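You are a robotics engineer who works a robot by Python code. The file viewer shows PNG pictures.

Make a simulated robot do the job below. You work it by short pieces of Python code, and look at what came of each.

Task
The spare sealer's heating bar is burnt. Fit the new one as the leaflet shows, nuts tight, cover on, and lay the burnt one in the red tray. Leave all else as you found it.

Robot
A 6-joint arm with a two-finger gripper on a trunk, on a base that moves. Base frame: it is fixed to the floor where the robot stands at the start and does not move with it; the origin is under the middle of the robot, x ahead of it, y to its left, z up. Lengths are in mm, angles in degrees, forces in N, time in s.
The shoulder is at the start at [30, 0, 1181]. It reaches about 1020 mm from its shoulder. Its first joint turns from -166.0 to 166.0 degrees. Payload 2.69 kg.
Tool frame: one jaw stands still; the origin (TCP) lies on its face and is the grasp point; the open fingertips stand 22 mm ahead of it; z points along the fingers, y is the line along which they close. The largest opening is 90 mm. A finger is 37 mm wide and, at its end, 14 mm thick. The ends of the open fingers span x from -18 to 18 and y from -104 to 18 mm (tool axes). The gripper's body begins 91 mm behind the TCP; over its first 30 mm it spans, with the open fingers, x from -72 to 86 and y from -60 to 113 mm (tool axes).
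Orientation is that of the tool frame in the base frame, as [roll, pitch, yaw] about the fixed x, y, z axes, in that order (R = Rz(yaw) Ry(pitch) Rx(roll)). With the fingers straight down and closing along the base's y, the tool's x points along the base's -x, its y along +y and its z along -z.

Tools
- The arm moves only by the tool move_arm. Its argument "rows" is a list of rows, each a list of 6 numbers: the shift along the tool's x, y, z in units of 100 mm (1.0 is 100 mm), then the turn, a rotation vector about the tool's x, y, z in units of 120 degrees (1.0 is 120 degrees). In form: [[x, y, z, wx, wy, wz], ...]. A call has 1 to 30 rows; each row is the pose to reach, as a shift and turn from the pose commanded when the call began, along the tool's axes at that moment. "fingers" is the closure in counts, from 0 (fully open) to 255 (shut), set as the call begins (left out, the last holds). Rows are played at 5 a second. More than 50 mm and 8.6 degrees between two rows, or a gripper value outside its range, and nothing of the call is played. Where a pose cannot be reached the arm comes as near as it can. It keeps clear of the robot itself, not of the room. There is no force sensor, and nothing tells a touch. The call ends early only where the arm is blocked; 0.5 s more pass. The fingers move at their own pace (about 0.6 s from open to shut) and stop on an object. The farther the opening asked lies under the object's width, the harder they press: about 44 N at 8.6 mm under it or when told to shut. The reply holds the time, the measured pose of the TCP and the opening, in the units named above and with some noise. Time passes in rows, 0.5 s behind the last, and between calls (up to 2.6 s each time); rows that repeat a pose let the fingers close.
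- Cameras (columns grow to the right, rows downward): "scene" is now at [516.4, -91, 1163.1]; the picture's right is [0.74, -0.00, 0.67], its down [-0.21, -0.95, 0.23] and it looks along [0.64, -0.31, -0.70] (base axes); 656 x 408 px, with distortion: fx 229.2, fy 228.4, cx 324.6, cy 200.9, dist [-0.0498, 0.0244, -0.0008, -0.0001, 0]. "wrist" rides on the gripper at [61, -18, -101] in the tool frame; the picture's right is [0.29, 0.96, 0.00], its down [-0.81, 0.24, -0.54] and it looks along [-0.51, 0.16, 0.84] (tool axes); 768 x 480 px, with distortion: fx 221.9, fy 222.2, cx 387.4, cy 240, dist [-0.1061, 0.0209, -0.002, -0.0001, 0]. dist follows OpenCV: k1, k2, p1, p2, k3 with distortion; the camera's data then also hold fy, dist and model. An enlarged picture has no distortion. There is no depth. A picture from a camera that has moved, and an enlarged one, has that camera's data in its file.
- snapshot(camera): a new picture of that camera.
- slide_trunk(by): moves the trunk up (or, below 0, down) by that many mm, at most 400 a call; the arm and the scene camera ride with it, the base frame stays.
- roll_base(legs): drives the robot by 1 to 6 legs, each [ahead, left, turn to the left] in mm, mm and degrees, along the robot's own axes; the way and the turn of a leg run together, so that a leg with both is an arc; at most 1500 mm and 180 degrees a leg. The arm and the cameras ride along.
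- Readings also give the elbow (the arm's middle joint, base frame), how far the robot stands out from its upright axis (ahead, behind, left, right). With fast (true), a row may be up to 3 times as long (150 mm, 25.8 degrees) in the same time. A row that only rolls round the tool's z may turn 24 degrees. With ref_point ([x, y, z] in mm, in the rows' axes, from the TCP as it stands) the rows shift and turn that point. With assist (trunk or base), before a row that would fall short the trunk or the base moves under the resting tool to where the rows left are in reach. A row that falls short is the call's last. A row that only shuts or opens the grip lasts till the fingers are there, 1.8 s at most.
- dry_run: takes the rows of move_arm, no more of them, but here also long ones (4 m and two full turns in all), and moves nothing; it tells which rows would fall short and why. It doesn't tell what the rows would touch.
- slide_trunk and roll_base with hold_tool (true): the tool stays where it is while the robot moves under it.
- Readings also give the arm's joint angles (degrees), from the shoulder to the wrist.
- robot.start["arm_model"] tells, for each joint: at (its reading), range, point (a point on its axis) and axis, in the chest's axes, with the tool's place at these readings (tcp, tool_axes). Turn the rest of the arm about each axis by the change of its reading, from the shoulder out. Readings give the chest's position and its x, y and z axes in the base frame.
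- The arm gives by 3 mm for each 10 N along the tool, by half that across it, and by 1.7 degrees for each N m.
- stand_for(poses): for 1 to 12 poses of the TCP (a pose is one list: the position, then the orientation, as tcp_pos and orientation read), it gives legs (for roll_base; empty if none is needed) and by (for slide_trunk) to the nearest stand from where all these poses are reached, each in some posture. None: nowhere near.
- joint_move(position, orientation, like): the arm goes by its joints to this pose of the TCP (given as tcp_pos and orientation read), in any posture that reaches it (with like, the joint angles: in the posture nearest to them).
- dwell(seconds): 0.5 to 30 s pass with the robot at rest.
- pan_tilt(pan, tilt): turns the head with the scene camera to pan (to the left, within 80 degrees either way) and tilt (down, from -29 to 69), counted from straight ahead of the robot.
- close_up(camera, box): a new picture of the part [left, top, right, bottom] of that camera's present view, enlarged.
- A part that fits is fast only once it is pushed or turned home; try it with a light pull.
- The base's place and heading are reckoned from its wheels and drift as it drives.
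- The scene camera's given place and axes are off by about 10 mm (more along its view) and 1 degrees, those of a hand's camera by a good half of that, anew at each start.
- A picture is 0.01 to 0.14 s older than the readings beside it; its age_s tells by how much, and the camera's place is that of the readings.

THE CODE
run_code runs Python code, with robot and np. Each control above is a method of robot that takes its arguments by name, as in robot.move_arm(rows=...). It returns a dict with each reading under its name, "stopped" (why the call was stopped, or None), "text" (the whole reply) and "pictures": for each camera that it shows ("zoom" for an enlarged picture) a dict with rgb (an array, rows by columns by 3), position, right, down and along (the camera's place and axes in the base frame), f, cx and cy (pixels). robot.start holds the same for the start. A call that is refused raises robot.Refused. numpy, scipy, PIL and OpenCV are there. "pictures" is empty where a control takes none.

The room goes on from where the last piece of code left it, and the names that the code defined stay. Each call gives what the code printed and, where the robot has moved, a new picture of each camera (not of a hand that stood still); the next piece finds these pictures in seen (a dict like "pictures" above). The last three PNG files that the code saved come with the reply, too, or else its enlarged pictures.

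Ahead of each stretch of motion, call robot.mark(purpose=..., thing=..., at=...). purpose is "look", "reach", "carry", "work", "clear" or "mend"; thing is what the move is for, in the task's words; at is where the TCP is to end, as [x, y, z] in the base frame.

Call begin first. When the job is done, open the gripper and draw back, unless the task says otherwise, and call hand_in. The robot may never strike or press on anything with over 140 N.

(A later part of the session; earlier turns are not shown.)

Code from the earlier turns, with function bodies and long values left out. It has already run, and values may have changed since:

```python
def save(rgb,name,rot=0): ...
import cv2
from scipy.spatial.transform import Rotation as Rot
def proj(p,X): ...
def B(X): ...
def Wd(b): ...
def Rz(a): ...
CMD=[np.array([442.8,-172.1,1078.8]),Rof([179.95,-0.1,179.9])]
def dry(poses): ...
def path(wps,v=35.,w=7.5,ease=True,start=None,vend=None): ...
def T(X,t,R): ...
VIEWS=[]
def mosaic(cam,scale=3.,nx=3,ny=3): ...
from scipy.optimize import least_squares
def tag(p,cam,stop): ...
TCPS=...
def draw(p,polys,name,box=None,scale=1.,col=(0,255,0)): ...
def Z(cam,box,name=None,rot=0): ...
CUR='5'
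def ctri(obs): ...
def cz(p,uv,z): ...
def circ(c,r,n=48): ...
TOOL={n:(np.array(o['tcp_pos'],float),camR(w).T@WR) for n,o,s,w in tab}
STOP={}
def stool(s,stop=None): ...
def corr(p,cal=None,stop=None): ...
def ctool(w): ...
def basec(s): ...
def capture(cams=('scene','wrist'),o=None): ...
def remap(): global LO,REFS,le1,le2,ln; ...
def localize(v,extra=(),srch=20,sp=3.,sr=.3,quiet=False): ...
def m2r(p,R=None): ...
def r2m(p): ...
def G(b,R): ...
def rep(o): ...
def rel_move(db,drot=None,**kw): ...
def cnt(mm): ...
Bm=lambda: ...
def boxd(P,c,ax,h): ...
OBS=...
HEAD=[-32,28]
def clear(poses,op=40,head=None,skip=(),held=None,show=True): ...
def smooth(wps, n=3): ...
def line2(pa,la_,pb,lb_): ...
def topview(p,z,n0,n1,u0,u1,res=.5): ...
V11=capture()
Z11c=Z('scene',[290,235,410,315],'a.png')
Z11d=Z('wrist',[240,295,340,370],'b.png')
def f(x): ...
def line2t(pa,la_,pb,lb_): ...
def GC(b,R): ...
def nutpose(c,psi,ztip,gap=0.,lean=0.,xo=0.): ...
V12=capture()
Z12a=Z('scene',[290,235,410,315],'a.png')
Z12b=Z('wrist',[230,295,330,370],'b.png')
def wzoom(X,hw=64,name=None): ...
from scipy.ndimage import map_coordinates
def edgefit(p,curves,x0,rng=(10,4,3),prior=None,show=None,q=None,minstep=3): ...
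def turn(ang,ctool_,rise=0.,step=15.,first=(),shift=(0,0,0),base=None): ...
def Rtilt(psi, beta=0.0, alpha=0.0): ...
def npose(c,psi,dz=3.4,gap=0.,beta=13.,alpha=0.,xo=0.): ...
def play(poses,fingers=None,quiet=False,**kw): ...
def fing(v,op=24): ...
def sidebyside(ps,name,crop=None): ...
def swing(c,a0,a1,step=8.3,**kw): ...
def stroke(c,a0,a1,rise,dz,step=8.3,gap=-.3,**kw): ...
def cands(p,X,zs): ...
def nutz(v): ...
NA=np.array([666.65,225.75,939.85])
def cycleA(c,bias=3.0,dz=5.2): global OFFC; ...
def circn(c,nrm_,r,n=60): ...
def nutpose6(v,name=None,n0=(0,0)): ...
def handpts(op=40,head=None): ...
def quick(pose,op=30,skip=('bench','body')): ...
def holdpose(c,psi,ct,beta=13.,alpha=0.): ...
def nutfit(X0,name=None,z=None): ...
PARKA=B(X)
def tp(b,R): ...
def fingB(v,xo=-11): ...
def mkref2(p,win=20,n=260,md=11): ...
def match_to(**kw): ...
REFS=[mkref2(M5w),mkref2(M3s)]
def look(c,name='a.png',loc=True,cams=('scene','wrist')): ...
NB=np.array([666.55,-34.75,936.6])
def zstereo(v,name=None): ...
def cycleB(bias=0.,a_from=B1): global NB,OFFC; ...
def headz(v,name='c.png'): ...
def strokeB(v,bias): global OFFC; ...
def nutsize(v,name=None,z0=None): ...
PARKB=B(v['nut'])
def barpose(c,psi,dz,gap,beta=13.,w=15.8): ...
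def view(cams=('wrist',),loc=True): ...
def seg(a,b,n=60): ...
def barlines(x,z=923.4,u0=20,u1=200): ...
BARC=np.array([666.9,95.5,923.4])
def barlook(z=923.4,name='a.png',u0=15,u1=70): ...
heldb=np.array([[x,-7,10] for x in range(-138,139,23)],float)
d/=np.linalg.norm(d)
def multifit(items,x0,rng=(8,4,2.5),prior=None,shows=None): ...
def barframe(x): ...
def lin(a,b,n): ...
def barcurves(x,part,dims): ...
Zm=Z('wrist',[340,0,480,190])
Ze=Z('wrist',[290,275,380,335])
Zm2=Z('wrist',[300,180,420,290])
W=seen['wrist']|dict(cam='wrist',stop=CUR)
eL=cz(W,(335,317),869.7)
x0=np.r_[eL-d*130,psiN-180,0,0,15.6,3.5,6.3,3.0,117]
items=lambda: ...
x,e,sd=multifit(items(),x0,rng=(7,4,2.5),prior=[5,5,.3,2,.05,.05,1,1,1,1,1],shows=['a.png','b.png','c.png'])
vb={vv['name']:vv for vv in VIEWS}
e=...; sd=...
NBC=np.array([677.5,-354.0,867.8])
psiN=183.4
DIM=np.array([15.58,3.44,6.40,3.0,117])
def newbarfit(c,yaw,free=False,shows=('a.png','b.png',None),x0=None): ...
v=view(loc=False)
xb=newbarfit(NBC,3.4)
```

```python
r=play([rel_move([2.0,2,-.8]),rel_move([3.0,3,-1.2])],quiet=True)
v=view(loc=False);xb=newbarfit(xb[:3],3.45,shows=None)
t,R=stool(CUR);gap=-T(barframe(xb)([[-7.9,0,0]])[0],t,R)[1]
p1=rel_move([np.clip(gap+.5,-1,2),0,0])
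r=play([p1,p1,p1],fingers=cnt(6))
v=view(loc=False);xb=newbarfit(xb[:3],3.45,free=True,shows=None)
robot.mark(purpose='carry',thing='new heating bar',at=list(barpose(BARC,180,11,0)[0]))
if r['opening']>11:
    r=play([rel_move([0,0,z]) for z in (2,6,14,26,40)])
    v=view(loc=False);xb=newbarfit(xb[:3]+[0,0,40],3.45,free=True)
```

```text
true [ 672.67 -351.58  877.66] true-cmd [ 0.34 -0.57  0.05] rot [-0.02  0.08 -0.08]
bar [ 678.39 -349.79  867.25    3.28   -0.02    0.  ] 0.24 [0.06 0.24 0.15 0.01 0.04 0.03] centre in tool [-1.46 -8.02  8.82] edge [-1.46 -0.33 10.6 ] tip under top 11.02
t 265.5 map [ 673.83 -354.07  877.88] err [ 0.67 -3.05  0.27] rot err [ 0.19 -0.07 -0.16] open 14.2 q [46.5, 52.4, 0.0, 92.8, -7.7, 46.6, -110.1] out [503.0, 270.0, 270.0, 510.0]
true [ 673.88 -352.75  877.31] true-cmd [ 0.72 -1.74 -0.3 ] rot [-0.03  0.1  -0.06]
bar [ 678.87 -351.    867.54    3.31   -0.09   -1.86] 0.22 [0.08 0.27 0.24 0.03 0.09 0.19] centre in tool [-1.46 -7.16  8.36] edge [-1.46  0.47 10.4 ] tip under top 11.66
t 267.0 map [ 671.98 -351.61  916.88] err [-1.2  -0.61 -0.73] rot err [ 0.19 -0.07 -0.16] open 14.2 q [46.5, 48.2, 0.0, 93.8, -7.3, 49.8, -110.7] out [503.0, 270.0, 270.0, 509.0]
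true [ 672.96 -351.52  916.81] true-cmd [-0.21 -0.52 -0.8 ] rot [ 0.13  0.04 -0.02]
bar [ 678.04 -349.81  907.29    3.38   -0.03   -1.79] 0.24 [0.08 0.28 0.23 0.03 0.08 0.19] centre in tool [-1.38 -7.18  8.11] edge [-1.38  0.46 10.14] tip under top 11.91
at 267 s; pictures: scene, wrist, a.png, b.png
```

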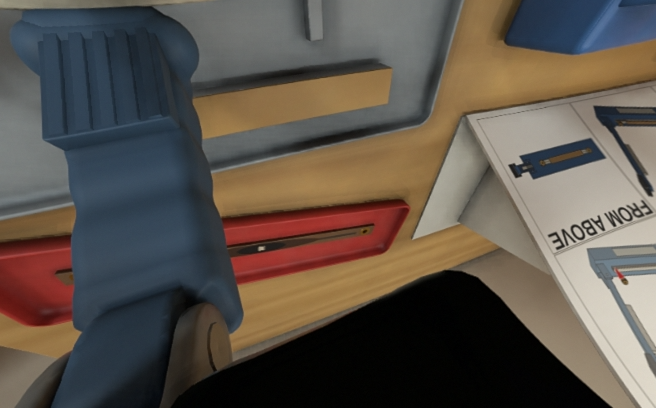

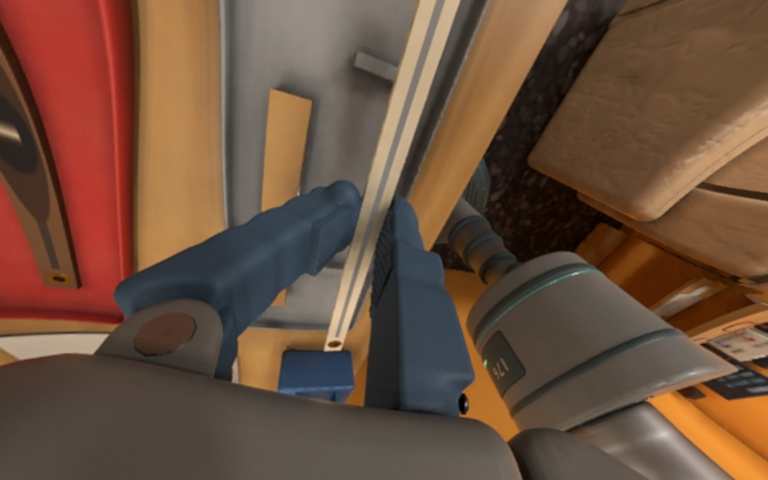

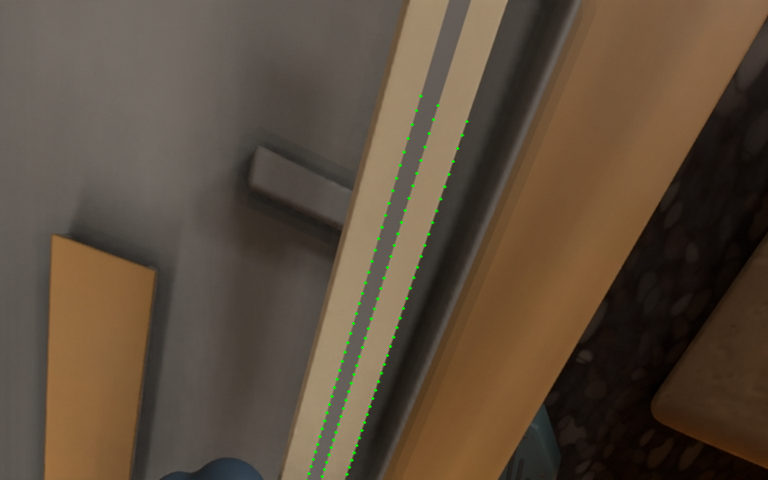

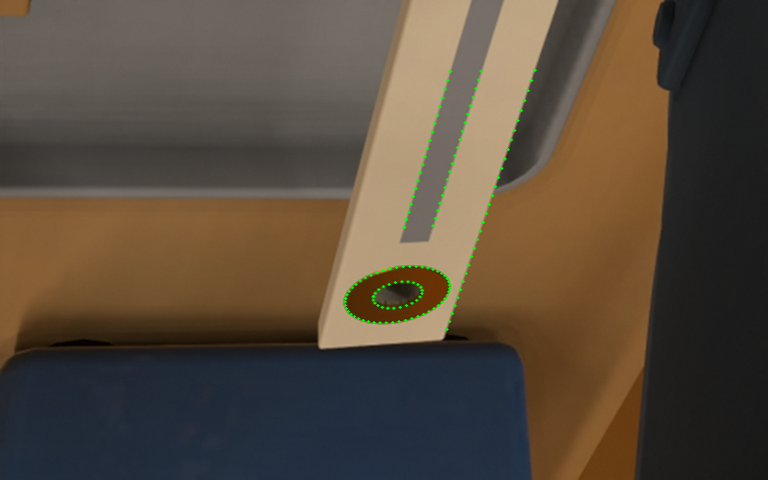

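```python
t,R=stool(CUR);F=barframe(xb);CTN=T(F([[0,0,0]])[0],t,R)
RBN=R.T@Bm().T@Rot.from_euler('ZXY',xb[3:6],degrees=True).as_matrix()   # bar axes in tool
def newbarpose(c,yaw=0.,pitch=0.,roll=0.):
    R=Bm().T@Rot.from_euler('ZXY',[yaw,pitch,roll],degrees=True).as_matrix()@RBN.T
    return GC(np.array(c,float)-Bm()@R@CTN,R)
OFFC=np.array([-.4,-1.7,-1.0])
wp=[newbarpose([660,-350,950],3),newbarpose([520,-290,975],1),newbarpose([520,-20,978]),newbarpose([560,100,975]),newbarpose([666.7,95.3,975]),newbarpose([666.7,95.3,960])]
pp=path(smooth(wp),v=40);print(len(pp));b,qs=clear(pp,14,held=heldb,skip=('bench',));print(dry(pp))
if min(x[0] for x in b.values())>=15:
    r=play(pp);v=view();xb=newbarfit(np.array([666.7,95.3,960]),0,free=True);wzoom(Wd([666.6,225.4,938]),50,'c.png')
```

```text
19
{'arm': (24, 'wrist', 8), 'handle': (25, 'wrist', 7), 'pad': (29, 'wrist', 9), 'cheeks': (34, 'held', 18), 'body': (44, 'held', 18)} q [  -1.   24.    0.   94.   -8.   41. -110.    0.] [ 47.  46.   0. 130.   8.  57. -71.   0.]
every row is in reach
t 271.7 map [664.05  96.45 971.53] err [1.82 0.86 0.85] rot err [0.12 0.1  0.44] open 14.2 q [2.3, 42.3, 0.0, 95.3, 6.6, 56.1, -73.2] out [672.0, 270.0, 270.0, 270.0]
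loc 78 28 med 0.21 dpos [-2.   -0.72 -0.6 ] drot [-0.   -0.01  0.03] vs base [-0.89 -1.43 -0.13] [ 0.02 -0.03  0.04] sd [0.15 0.28 0.33 0.1  0.11 0.07]
true [663.17  95.02 971.4 ] true-cmd [ 0.93 -0.57  0.72] rot [-0.01  0.02  0.33]
bar [668.02  92.61 961.66   0.37  -0.11   0.08] 0.21 [0.15 0.78 0.45 0.04 0.12 0.53] centre in tool [ 2.46 -7.17  8.16] edge [ 2.47  0.47 10.18] tip under top 11.53
at 272 s; pictures: scene, wrist, a.png, b.png, c.png
```

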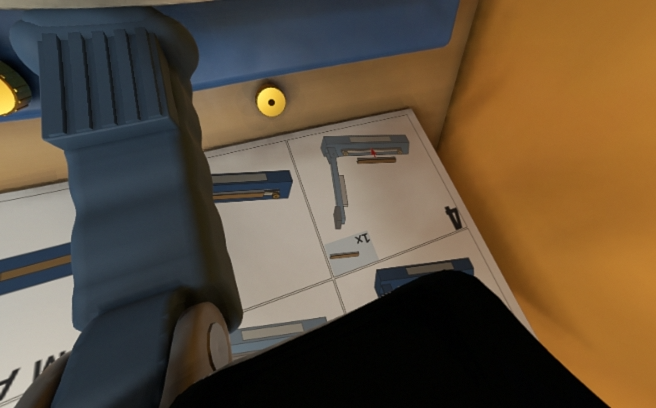

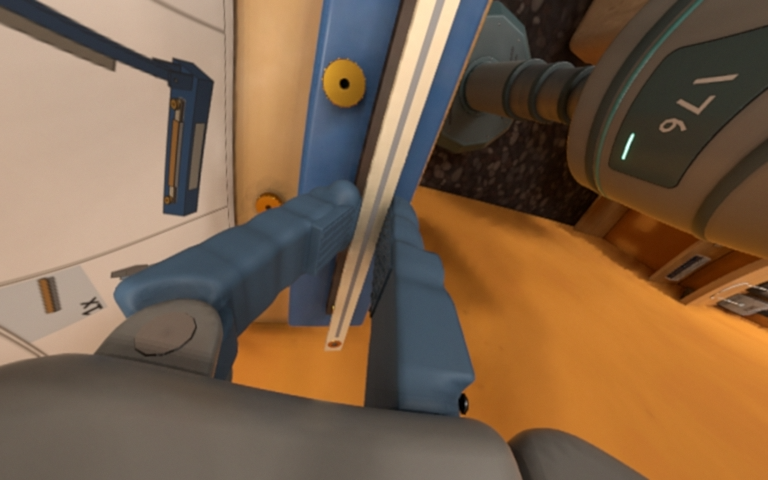

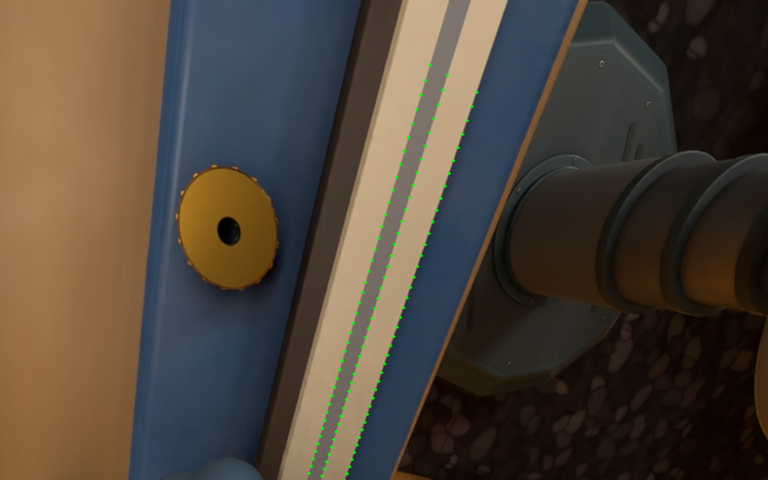

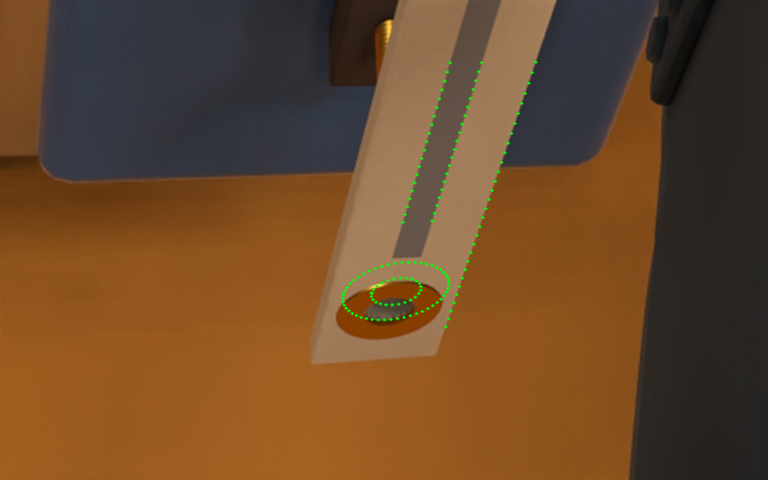

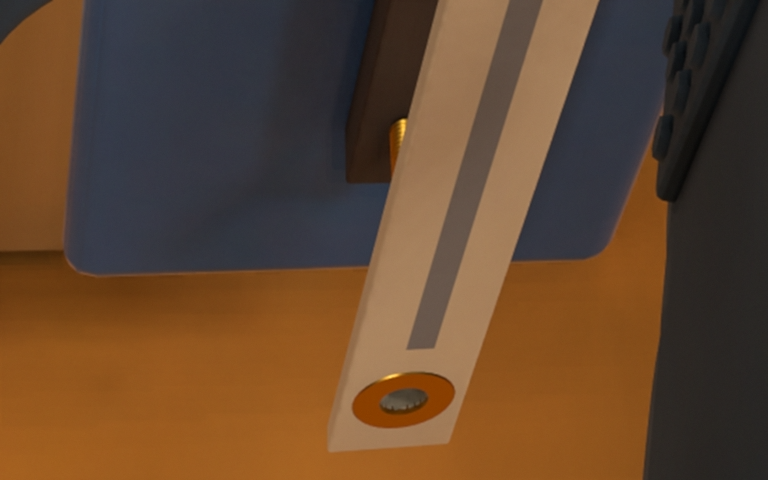

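```python
robot.mark(purpose='look',thing="new heating bar's eyelet and the stud",at=list(CMD[0]))
LAST=robot.pan_tilt(pan=35,tilt=25);HEAD[:]=LAST['head pan, tilt'];print(HEAD)
def inhand_x():
    t,R=stool(CUR);return np.r_[B(t+R@CTN),Rot.from_matrix(Bm()@R@RBN).as_euler('ZXY',degrees=True)]
def szoom(X,hw=50,name=None):
    w=robot.snapshot(camera='scene')['pictures']['scene']|dict(cam='scene',stop=CUR)
    u=proj(corr(w),[X])[0];return Z('scene',[max(0,u[0]-hw),max(0,u[1]-hw*.625),u[0]+hw,u[1]+hw*.625],name)
v=view();x0=inhand_x();xb=newbarfit(x0[:3],0,free=True,x0=x0,shows=(None,'a.png',None))
SB=np.array([666.8,-34.85,0]);SA=np.array([666.5,225.15,0])
Zh=szoom(Wd([667,-30,940]),65)
def studm(S): return [circ(Wd(S+[0,0,919.5]),2.45),circ(Wd(S+[0,0,933.3]),1.5),np.array([Wd(S+[0,0,919.5]),Wd(S+[0,0,933.3])])]
F=barframe(xb)
draw(Zh,studm(SB)+[F(circ([0,-130,0],6.4)),F(circ([0,-130,0],3.0))],'b.png',None,1.4)
```

```text
[35.0, 24.9]
loc 79 29 med 0.23 dpos [-2.01  0.99 -0.  ] drot [-0.   -0.04  0.02] vs base [-0.9   0.28  0.47] [ 0.02 -0.07  0.03] sd [0.16 0.27 0.34 0.09 0.12 0.07]
true [663.15  94.31 972.1 ] true-cmd [ 0.92 -1.28  1.42] rot [-0.    0.07  0.36]
bar [668.04  95.49 962.54   0.37  -0.02   0.17] 0.24 [0.09 0.3  0.24 0.03 0.09 0.21] centre in tool [-1.12 -7.19  7.99] edge [-1.12  0.45  9.99] tip under top 11.7
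at 273 s; pictures: scene, wrist, a.png, b.png
```

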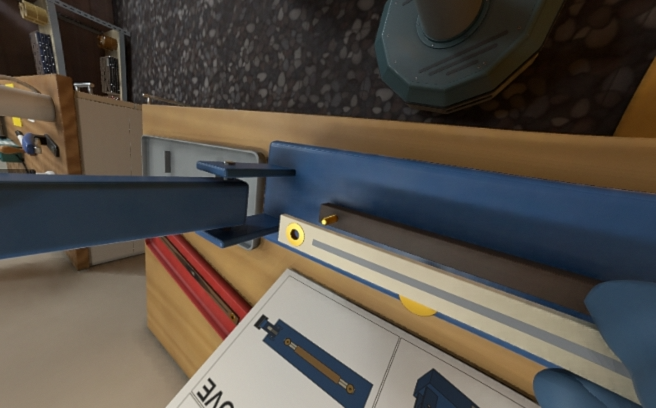

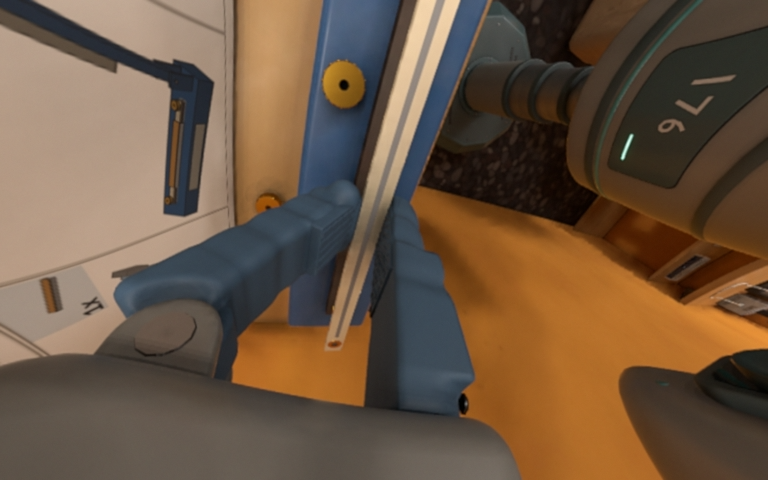

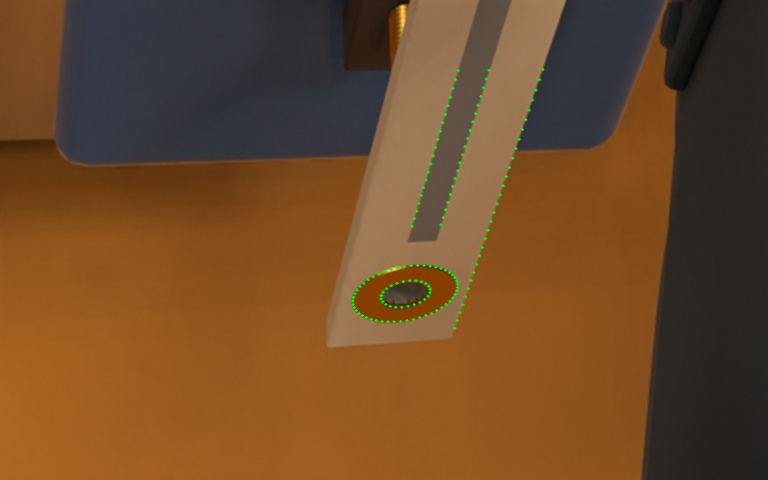

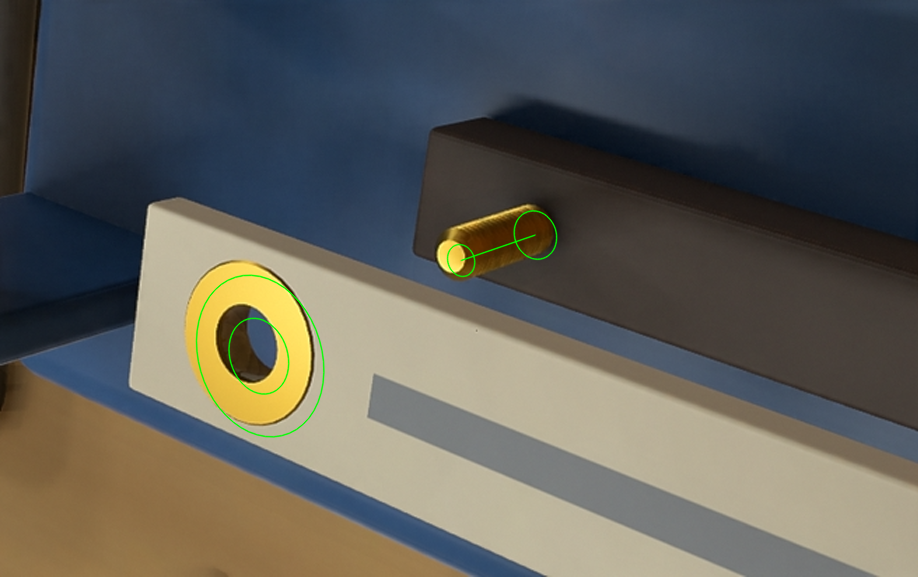

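```python
def headstop(v,sp=3.,sr=1.):
    """let the head locate itself on the leaflet (it has some play)"""
    s=v['name'];h='h'+s;TOOL[h]=TOOL[s];TCPS[h]=TCPS[s];STOP[h]=STOP[s].copy()
    m,_=mosaic('scene');tag(m,'scene',h);x00=STOP[s].copy()
    for it in range(2):
        ob=sum([match_to(p=m,srch=20 if it==0 else 5,**rf) for rf in REFS],[])
        X=np.array([o[0] for o in ob]);U=np.array([o[2] for o in ob])
        f=lambda x:np.r_[(proj(corr(m,None,{h:x}),X)-U).ravel()*2,(x-x00)/[sp,sp,sp,sr,sr,sr]]
        r_=least_squares(f,STOP[h],loss='cauchy',f_scale=1.);STOP[h]=r_.x
    print('head',len(ob),round(np.median(np.abs(r_.fun))/2,2),B((r_.x-x00)[:3]),B((r_.x-x00)[3:]));return h,m
h,mh=headstop(v);Zh['stop']=h
Zh2=Z('scene',[340,190,560,330]);Zh2['stop']=h
Zw1=Z('wrist',[330,0,470,190]);Zw2=wzoom(Wd([666.6,225.4,935]),45)
def sealcurves(x,part):
    F=barframe(np.r_[x[0],x[1],x[2],x[3],0,0])  # rail top frame
    if part=='hB': return [F(circ([0,-130,x[4]],x[5],24)),F(lin([-8,-139,-10.6],[-8,-115,-10.6],16))[:0+16],F(lin([-6,-141,0],[6,-141,0],14)),F(lin([7.8,-122,0],[7.8,-100,0],16))]
    if part=='w1': return [F(lin([8,-95,-x[6]],[8,-20,-x[6]],40))]
    if part=='w2': return [F(lin([7,141,0],[3.5,141,0],6)),F(lin([8,120,-x[6]],[8,138,-x[6]],14))]
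it=[(Zh,lambda x:sealcurves(x,'hB')[:1]+sealcurves(x,'hB')[2:]),(Zw1,lambda x:sealcurves(x,'w1')),(Zw2,lambda x:sealcurves(x,'w2'))]
xs,e,sd=multifit(it,[666.7,95.15,919.3,.05,15,1.5,10.6],rng=(7,4,2.5),prior=[2,2,.4,.5,1.5,.3,.3],shows=['a.png','b.png','c.png']);print(xs,e,sd)
it=[(Zh,lambda x:[barframe(x)(circ([0,-130,0.0],6.4,50)),barframe(x)(circ([0,-130,0],3.0,24))]+[barframe(x)(lin([s*1.72,-115,0],[s*1.72,-95,0],14)) for s in (-1,1)])]
xh,e,sd=multifit(it,xb,rng=(12,7,4,2.5),prior=[3,3,1,.05,.05,1]);print('bar by head',xh,'by wrist',xb,e,sd)
```

```text
head 27 0.11 [ 1.35 -0.46 -1.83] [ 0.03  0.18 -0.09]
[665.76  97.68 919.95  -0.25  18.4    1.48  10.46] 0.34 [0.03 0.04 0.04 0.01 0.09 0.01 0.21]
bar by head [667.94  95.66 963.14   0.1   -0.01   1.92] by wrist [668.04  95.49 962.54   0.37  -0.02   0.17] 0.28 [0.13 0.16 0.22 0.04 0.03 0.29]
at 273 s; pictures: a.png, b.png, c.png
```

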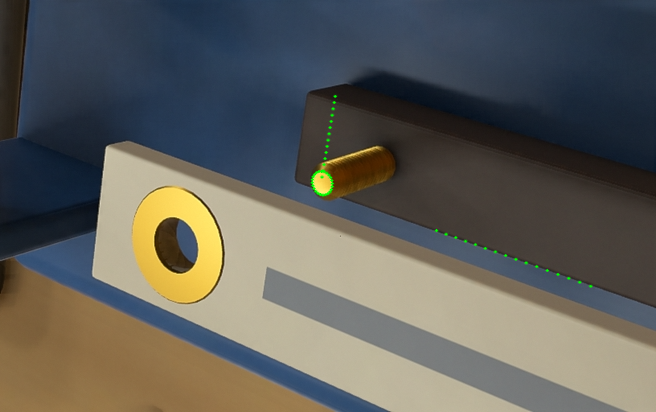

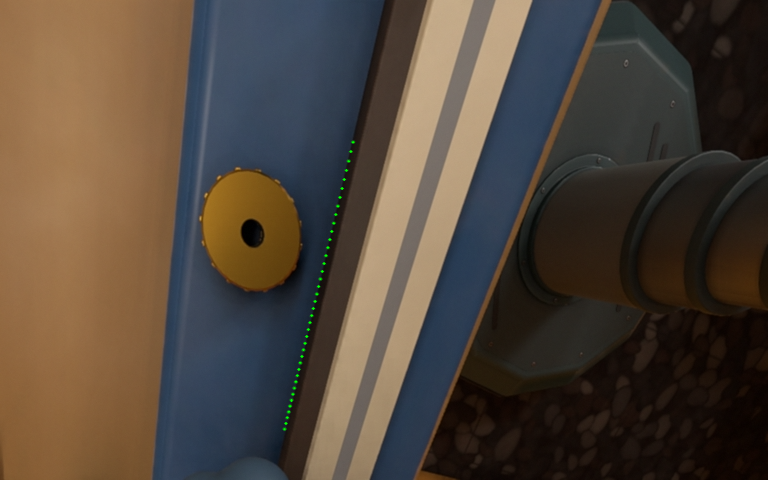

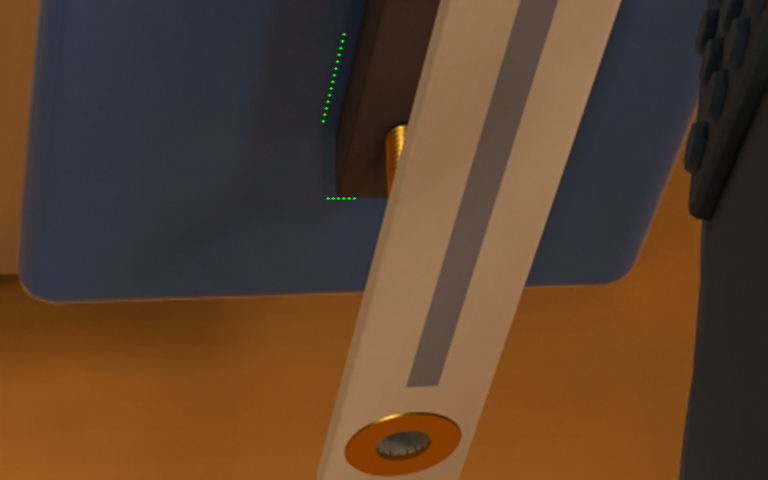

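```python
print('B corners',cz(Zh,(308,92),919.4),cz(Zh,(296,179),919.4),cz(Zh,(347,84),908.6))
print('B base',cz(Zh,(379,165),919.4),'tip',[cz(Zh,(322,183),z) for z in (933,934,935,936)])
print('A corner',cz(Zw2,(341,197),919.4),cz(Zw2,(336,134),908.6),cz(Zw2,(356,2),908.6),'stud near point',cz(Zw2,(402,125),919.4))
print('rail far bottom',[cz(Zw1,uv,908.6) for uv in [(384,4),(278,476)]])
print('body A corners',cz(Zw2,(22,270),908.6),cz(Zw2,(40,2),908.6),cz(Zw2,(640,258),908.6),cz(Zw2,(100,301),908.6),cz(Zw2,(590,285),908.6))
Zs=szoom(Wd([667,-35,928]),28);Zs['stop']=h
draw(Zs,[circ(Wd([666.8,-34.85,919.4]),2.45),circ(Wd([666.8,-34.85,934.5]),1.5)],'a.png',None,1.3)
Zs2=wzoom(Wd([667,225,922]),24)
draw(Zs2,[circ(Wd([666.5,225.15,919.4]),2.45),np.array([Wd([674.5,200,908.6]),Wd([674.5,239,908.6]),Wd([674.5,239,919.4]),Wd([660,239,919.4])])],'b.png')
```

```text
B corners [659.91 -48.1  919.4 ] [673.01 -47.87 919.4 ] [659.96 -48.19 908.6 ]
B base [666.98 -34.84 919.4 ] tip [array([667.21, -35.42, 933.  ]), array([666.84, -34.83, 934.  ]), array([666.47, -34.24, 935.  ]), array([666.1 , -33.66, 936.  ])]
A corner [671.49 239.19 919.4 ] [671.96 239.66 908.6 ] [673.46 212.38 908.6 ] stud near point [665.89 223.94 919.4 ]
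rail far bottom [array([673.42, -22.09, 908.6 ]), array([671.77,  94.76, 908.6 ])]
body A corners [710.88 269.8  908.6 ] [711.95 214.02 908.6 ] [619.55 270.63 908.6 ] [699.95 277.83 908.6 ] [626.2  277.58 908.6 ]
at 273 s; pictures: a.png, b.png
```

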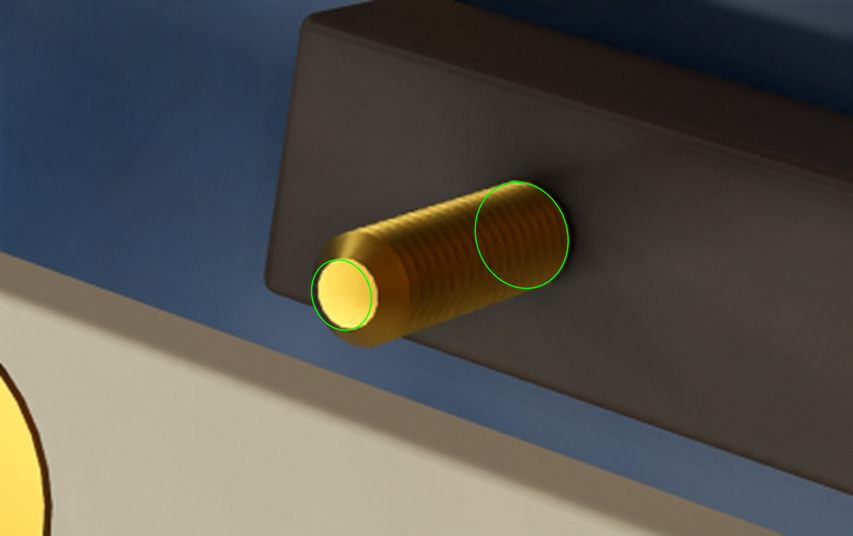

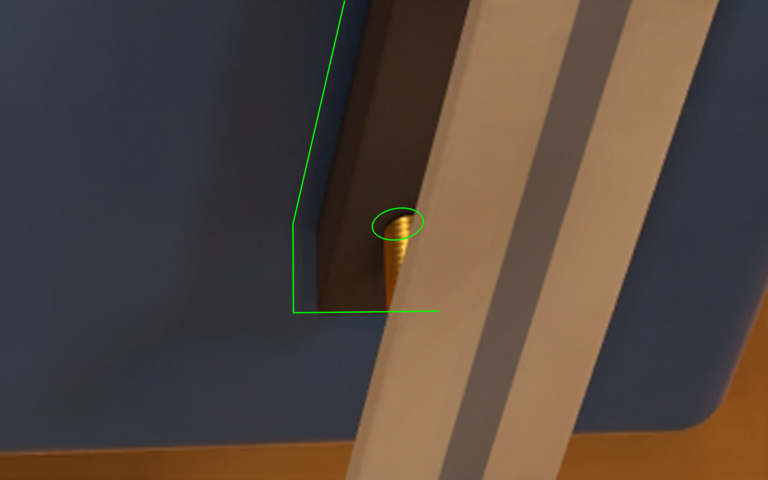

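```python
import inspect
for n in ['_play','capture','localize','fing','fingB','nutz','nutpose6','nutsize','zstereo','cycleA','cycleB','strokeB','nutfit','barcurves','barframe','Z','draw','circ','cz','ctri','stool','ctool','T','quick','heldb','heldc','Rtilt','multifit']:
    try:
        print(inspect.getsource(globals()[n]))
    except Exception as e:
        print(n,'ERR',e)
print(OBS, CTN, RBN, DIM, NA, NB, PARKA, PARKB)
from PIL import Image
Image.fromarray(robot.snapshot(camera='wrist')['pictures']['wrist']['rgb']).save('a.png')
Image.fromarray(robot.snapshot(camera='scene')['pictures']['scene']['rgb']).save('b.png')
```

```text
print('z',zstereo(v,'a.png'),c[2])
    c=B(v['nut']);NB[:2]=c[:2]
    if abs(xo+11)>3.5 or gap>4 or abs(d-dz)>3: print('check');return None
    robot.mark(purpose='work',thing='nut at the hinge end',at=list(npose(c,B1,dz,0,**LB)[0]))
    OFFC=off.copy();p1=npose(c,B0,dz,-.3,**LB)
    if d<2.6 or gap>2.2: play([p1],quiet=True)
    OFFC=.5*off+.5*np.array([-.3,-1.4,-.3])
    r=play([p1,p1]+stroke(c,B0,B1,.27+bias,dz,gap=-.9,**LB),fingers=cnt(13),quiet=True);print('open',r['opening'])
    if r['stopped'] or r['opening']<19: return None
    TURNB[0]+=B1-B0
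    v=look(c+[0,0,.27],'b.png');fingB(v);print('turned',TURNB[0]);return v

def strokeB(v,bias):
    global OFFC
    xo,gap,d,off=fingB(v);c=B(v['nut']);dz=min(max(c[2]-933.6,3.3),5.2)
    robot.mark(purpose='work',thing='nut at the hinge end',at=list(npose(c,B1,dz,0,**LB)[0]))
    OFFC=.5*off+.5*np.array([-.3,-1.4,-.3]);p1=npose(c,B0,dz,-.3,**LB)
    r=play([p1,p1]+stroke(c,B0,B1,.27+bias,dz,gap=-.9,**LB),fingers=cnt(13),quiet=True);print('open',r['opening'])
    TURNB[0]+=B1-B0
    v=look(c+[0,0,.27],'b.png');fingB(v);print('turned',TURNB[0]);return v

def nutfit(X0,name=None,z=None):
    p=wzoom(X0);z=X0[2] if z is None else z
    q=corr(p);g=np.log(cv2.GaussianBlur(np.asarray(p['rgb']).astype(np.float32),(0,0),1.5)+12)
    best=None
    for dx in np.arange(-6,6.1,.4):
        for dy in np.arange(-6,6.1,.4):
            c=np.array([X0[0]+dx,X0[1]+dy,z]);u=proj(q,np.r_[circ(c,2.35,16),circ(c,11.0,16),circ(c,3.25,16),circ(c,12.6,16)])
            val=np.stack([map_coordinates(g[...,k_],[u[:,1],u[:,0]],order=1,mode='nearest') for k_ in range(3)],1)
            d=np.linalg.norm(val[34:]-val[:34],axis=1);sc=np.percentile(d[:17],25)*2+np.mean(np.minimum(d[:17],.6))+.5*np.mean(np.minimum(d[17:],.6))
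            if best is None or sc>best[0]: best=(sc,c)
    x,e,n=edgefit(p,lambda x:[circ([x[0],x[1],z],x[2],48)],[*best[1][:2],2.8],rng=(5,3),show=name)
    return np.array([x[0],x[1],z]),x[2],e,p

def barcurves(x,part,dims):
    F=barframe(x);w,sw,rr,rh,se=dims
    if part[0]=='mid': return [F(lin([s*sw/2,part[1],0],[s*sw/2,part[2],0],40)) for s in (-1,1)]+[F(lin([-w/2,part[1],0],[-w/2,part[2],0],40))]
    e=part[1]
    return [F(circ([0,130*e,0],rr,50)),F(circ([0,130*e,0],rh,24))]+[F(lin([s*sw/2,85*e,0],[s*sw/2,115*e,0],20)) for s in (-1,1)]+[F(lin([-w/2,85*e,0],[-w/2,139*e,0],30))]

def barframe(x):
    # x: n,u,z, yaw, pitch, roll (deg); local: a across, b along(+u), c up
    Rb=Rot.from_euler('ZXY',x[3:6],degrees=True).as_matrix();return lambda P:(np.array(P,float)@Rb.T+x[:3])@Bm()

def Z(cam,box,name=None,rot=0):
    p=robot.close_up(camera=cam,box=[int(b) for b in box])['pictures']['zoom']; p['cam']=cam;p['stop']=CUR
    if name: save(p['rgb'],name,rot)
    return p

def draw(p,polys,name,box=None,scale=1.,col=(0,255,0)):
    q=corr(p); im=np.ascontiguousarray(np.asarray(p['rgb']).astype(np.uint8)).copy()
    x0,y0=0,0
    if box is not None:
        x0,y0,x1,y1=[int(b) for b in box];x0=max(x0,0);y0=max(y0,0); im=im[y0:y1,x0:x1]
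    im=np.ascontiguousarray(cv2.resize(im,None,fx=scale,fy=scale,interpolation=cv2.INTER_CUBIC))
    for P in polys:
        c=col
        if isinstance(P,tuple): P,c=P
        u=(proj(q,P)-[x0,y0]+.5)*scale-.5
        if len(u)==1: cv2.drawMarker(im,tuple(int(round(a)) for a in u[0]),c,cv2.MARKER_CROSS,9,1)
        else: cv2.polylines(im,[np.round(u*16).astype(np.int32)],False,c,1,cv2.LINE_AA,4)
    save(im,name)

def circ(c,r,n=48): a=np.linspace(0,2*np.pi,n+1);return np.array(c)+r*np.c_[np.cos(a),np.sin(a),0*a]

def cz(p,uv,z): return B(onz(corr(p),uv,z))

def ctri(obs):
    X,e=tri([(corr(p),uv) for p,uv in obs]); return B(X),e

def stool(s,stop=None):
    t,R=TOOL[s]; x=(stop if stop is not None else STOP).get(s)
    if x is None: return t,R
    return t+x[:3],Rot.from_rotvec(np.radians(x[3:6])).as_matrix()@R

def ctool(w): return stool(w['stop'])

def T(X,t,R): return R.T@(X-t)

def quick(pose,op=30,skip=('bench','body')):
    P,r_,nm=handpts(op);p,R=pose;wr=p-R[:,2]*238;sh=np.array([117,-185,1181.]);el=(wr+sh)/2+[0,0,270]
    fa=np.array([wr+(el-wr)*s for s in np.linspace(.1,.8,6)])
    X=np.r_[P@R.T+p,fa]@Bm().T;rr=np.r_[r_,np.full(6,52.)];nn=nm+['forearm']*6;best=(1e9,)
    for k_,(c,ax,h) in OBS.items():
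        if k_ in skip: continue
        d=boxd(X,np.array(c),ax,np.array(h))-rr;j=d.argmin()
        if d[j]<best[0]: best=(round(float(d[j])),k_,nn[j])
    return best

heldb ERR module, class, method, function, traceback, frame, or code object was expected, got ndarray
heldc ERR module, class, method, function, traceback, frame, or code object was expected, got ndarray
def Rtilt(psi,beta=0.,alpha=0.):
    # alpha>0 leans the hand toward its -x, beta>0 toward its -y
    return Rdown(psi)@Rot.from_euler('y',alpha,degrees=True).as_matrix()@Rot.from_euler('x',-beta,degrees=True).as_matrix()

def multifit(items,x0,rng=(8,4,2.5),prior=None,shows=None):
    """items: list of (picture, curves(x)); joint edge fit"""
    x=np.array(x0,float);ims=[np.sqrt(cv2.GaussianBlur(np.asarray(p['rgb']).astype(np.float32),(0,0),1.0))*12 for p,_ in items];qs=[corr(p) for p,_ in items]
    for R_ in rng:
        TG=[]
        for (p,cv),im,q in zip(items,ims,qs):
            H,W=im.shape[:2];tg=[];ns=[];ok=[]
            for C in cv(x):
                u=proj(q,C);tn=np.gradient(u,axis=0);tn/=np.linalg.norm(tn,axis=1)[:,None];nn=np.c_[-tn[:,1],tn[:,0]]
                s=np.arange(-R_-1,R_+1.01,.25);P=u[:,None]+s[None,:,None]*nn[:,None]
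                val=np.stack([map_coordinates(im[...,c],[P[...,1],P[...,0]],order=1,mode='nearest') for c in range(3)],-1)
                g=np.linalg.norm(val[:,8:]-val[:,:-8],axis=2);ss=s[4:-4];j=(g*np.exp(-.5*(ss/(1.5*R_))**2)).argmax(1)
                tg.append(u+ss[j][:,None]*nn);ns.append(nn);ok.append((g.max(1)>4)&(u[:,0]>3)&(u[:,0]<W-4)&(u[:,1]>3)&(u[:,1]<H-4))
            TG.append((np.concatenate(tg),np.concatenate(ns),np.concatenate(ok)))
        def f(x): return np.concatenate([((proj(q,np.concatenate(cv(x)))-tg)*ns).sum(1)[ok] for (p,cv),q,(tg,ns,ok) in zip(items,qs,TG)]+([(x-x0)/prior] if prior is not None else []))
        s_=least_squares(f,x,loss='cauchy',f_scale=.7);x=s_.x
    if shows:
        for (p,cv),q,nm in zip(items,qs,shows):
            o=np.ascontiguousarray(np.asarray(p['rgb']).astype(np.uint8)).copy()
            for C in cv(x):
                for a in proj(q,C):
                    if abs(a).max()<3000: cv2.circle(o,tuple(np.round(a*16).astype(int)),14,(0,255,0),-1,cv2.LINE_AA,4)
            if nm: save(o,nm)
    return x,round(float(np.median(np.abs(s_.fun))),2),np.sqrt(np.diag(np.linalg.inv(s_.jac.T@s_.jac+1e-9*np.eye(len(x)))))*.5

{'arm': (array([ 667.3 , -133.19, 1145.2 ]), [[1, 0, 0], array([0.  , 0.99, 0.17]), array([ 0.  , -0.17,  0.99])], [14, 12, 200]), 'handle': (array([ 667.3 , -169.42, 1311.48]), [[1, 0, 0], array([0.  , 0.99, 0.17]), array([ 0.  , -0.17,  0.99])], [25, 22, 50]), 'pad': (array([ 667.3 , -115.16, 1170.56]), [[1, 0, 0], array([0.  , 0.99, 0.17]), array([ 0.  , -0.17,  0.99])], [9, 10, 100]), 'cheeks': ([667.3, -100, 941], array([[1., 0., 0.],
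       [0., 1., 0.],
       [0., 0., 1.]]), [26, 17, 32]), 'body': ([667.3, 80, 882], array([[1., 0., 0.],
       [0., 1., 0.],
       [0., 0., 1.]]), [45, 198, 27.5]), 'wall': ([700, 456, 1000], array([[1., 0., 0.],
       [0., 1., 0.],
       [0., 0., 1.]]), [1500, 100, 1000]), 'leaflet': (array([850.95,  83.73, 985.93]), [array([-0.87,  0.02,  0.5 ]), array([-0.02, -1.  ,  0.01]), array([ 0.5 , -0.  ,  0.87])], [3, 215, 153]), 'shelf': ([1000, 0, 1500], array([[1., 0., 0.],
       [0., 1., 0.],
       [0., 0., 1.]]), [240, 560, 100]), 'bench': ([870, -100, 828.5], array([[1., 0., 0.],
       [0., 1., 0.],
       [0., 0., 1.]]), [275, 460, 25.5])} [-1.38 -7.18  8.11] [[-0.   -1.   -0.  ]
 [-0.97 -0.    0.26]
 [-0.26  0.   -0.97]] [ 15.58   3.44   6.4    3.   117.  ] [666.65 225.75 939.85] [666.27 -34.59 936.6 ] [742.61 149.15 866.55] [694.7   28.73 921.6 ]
at 273 s; pictures: a.png, b.png
```

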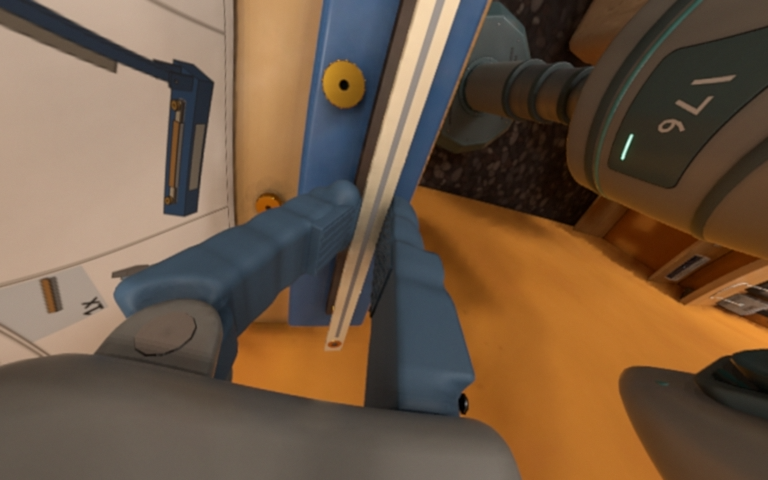

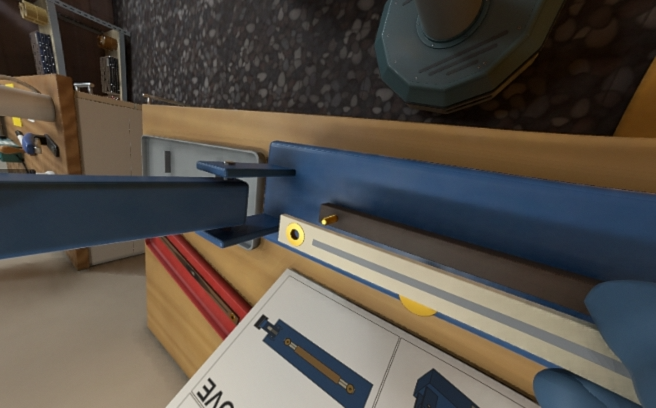

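```python
tg=rel_move([666.1-668.05,95.2-95.6,941-962.7])
robot.mark(purpose='carry',thing='new heating bar',at=list(tg[0]+[0,0,-17.6]))
r=play(path([tg],v=9))
v=view(('scene','wrist'));x0=inhand_x();print(x0)
xb=newbarfit(x0[:3],0,free=True,x0=x0,shows=(None,'b.png',None))
h,m=headstop(v)
pz=szoom(Wd([666.5,-34.8,938]),32,'a.png')
```

```text
t 274.8 map [661.53  93.01 947.83] err [ 1.26 -2.17 -1.15] rot err [0.12 0.1  0.44] open 14.2 q [2.4, 44.2, 0.0, 96.0, 6.8, 53.6, -73.6] out [669.0, 270.0, 270.0, 270.0]
loc 80 42 med 0.26 dpos [-1.91  0.85 -0.9 ] drot [ 0.3  -0.35  0.07] vs base [-0.78  0.15 -0.43] [ 0.32 -0.37  0.08] sd [0.13 0.17 0.37 0.08 0.13 0.04]
true [660.75  93.16 947.4 ] true-cmd [ 0.48 -2.02 -1.58] rot [ 0.29 -0.34  0.38]
[665.67  94.65 937.76   0.38   0.29  -0.35]
bar [665.75  94.48 937.98   0.41   0.2   -0.31] 0.25 [0.09 0.3  0.25 0.03 0.09 0.21] centre in tool [-1.21 -7.2   7.88] edge [-1.21  0.44  9.9 ] tip under top 11.88
head 19 0.1 [ 1.67 -0.31 -0.8 ] [-0.28  0.35 -0.12]
at 275 s; pictures: scene, wrist, b.png, a.png
```

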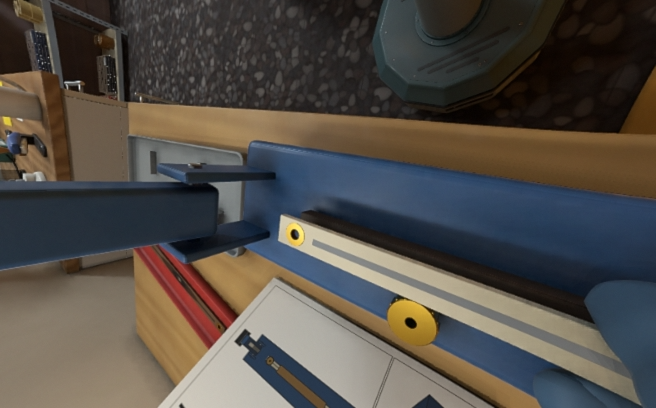

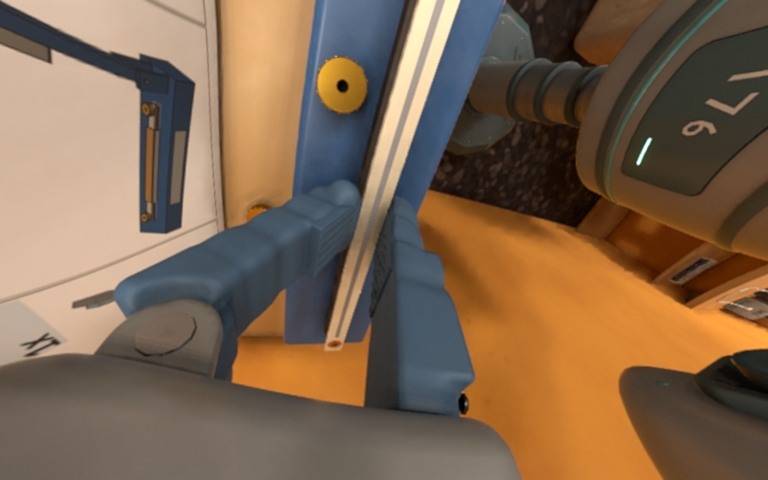

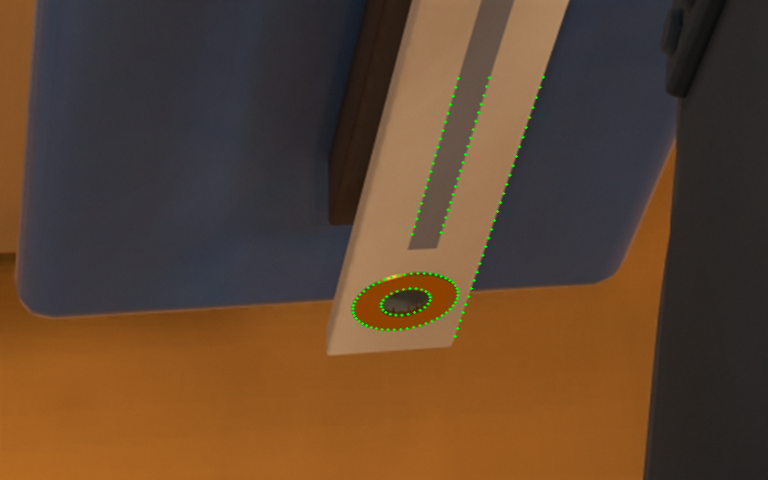

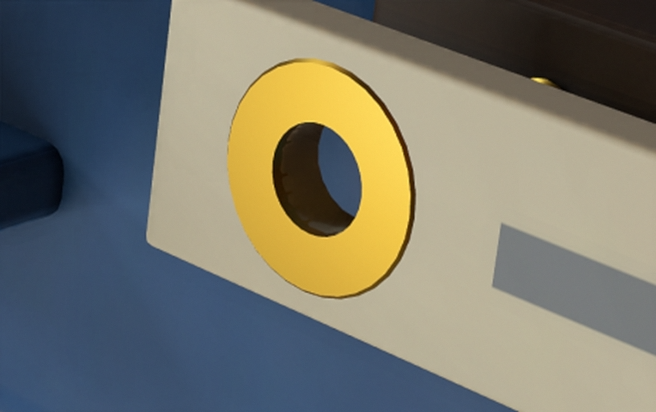

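```python
pz['stop']=h
x,e,n=edgefit(pz,lambda x:[circ(x[:3],6.4,80),circ(x[:3],3.0,40)],Wd([666.6,-35.4,938]),rng=(25,12,6,3),show='a.png');print(B(x),e,n)
S=np.array([666.85,-34.85,0])
draw(pz,[circ(Wd(S+[0,0,919.4]),2.45),circ(Wd(S+[0,0,934]),1.5),(circ(x,3),(255,0,0)),(circ(x-[0,0,4],3),(255,0,0))],'b.png',scale=1.4)
pz2=szoom(Wd([666.5,-20,925]),60);pz2['stop']=h
draw(pz2,[circ(Wd(S+[0,0,919.4]),2.45),np.array([Wd([659.9,-49,919.4]),Wd([659.5,40,919.4])]),np.array([Wd([659.9,-49,919.4]),Wd([673.8,-49,919.4])])],'c.png',scale=1.4)
```

```text
[665.76 -35.23 939.36] 0.3411573457467806 122
at 275 s; pictures: a.png, b.png, c.png
```

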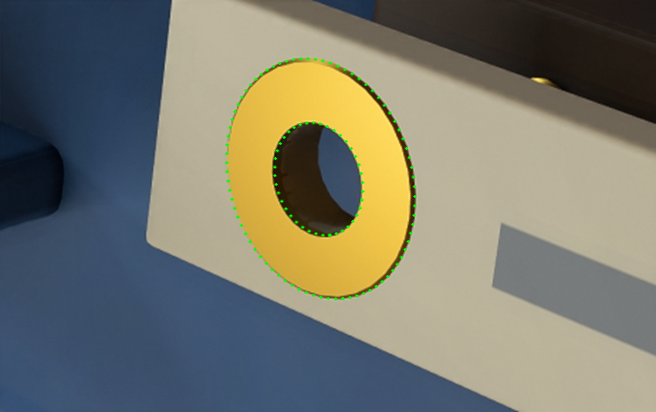

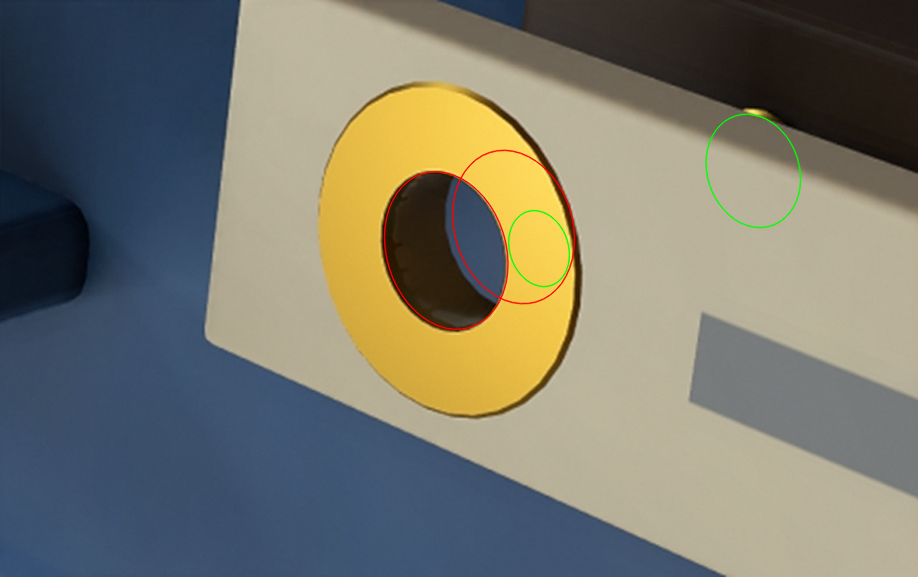

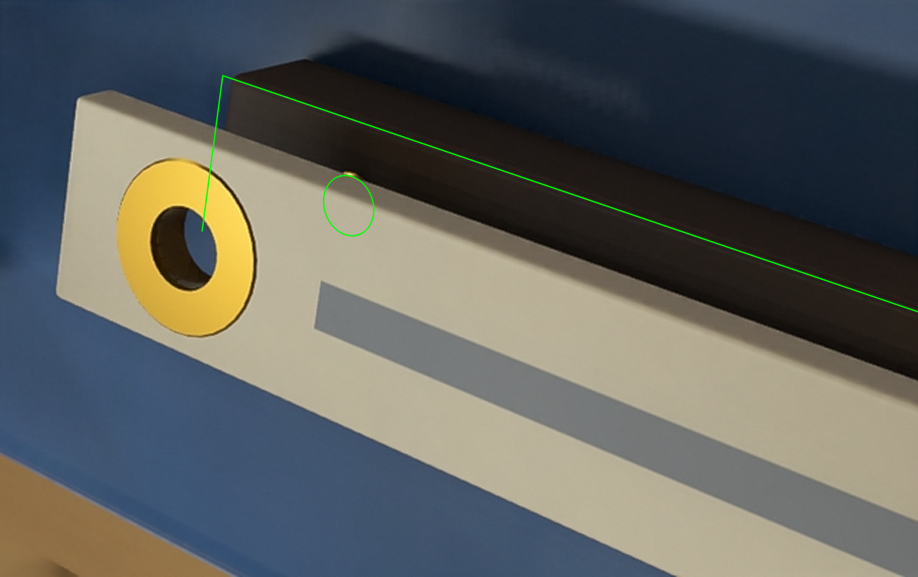

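```python
pp=[rel_move([.6,.6,0]),rel_move([.6,.6,-2]),rel_move([.6,.6,-4.5]),rel_move([.6,.6,-7])]
r=play(pp)
v=view(('scene','wrist'));x0=inhand_x();print(x0)
xb=newbarfit(x0[:3],0,free=True,x0=x0,shows=(None,'b.png',None))
pz=szoom(Wd([666.5,-34.8,932]),32,'a.png')
```

```text
t 275.8 map [661.98  94.2  942.83] err [ 1.11 -1.58  0.85] rot err [0.12 0.1  0.44] open 14.2 q [2.3, 44.9, 0.0, 95.9, 6.9, 52.9, -73.6] out [669.0, 270.0, 270.0, 270.0]
loc 81 41 med 0.3 dpos [-2.36  0.14 -1.85] drot [0.23 0.09 0.12] vs base [-1.23 -0.56 -1.38] [0.25 0.07 0.13] sd [0.11 0.17 0.29 0.07 0.1  0.05]
true [660.75  93.63 941.45] true-cmd [-0.12 -2.15 -0.53] rot [0.2  0.06 0.49]
[665.59  95.12 931.77   0.49   0.2    0.06]
bar [665.62  94.8  931.83   0.49   0.24   0.31] 0.24 [0.09 0.29 0.25 0.03 0.09 0.22] centre in tool [-1.06 -7.18  8.05] edge [-1.06  0.46 10.03] tip under top 11.65
at 276 s; pictures: scene, wrist, b.png, a.png
```

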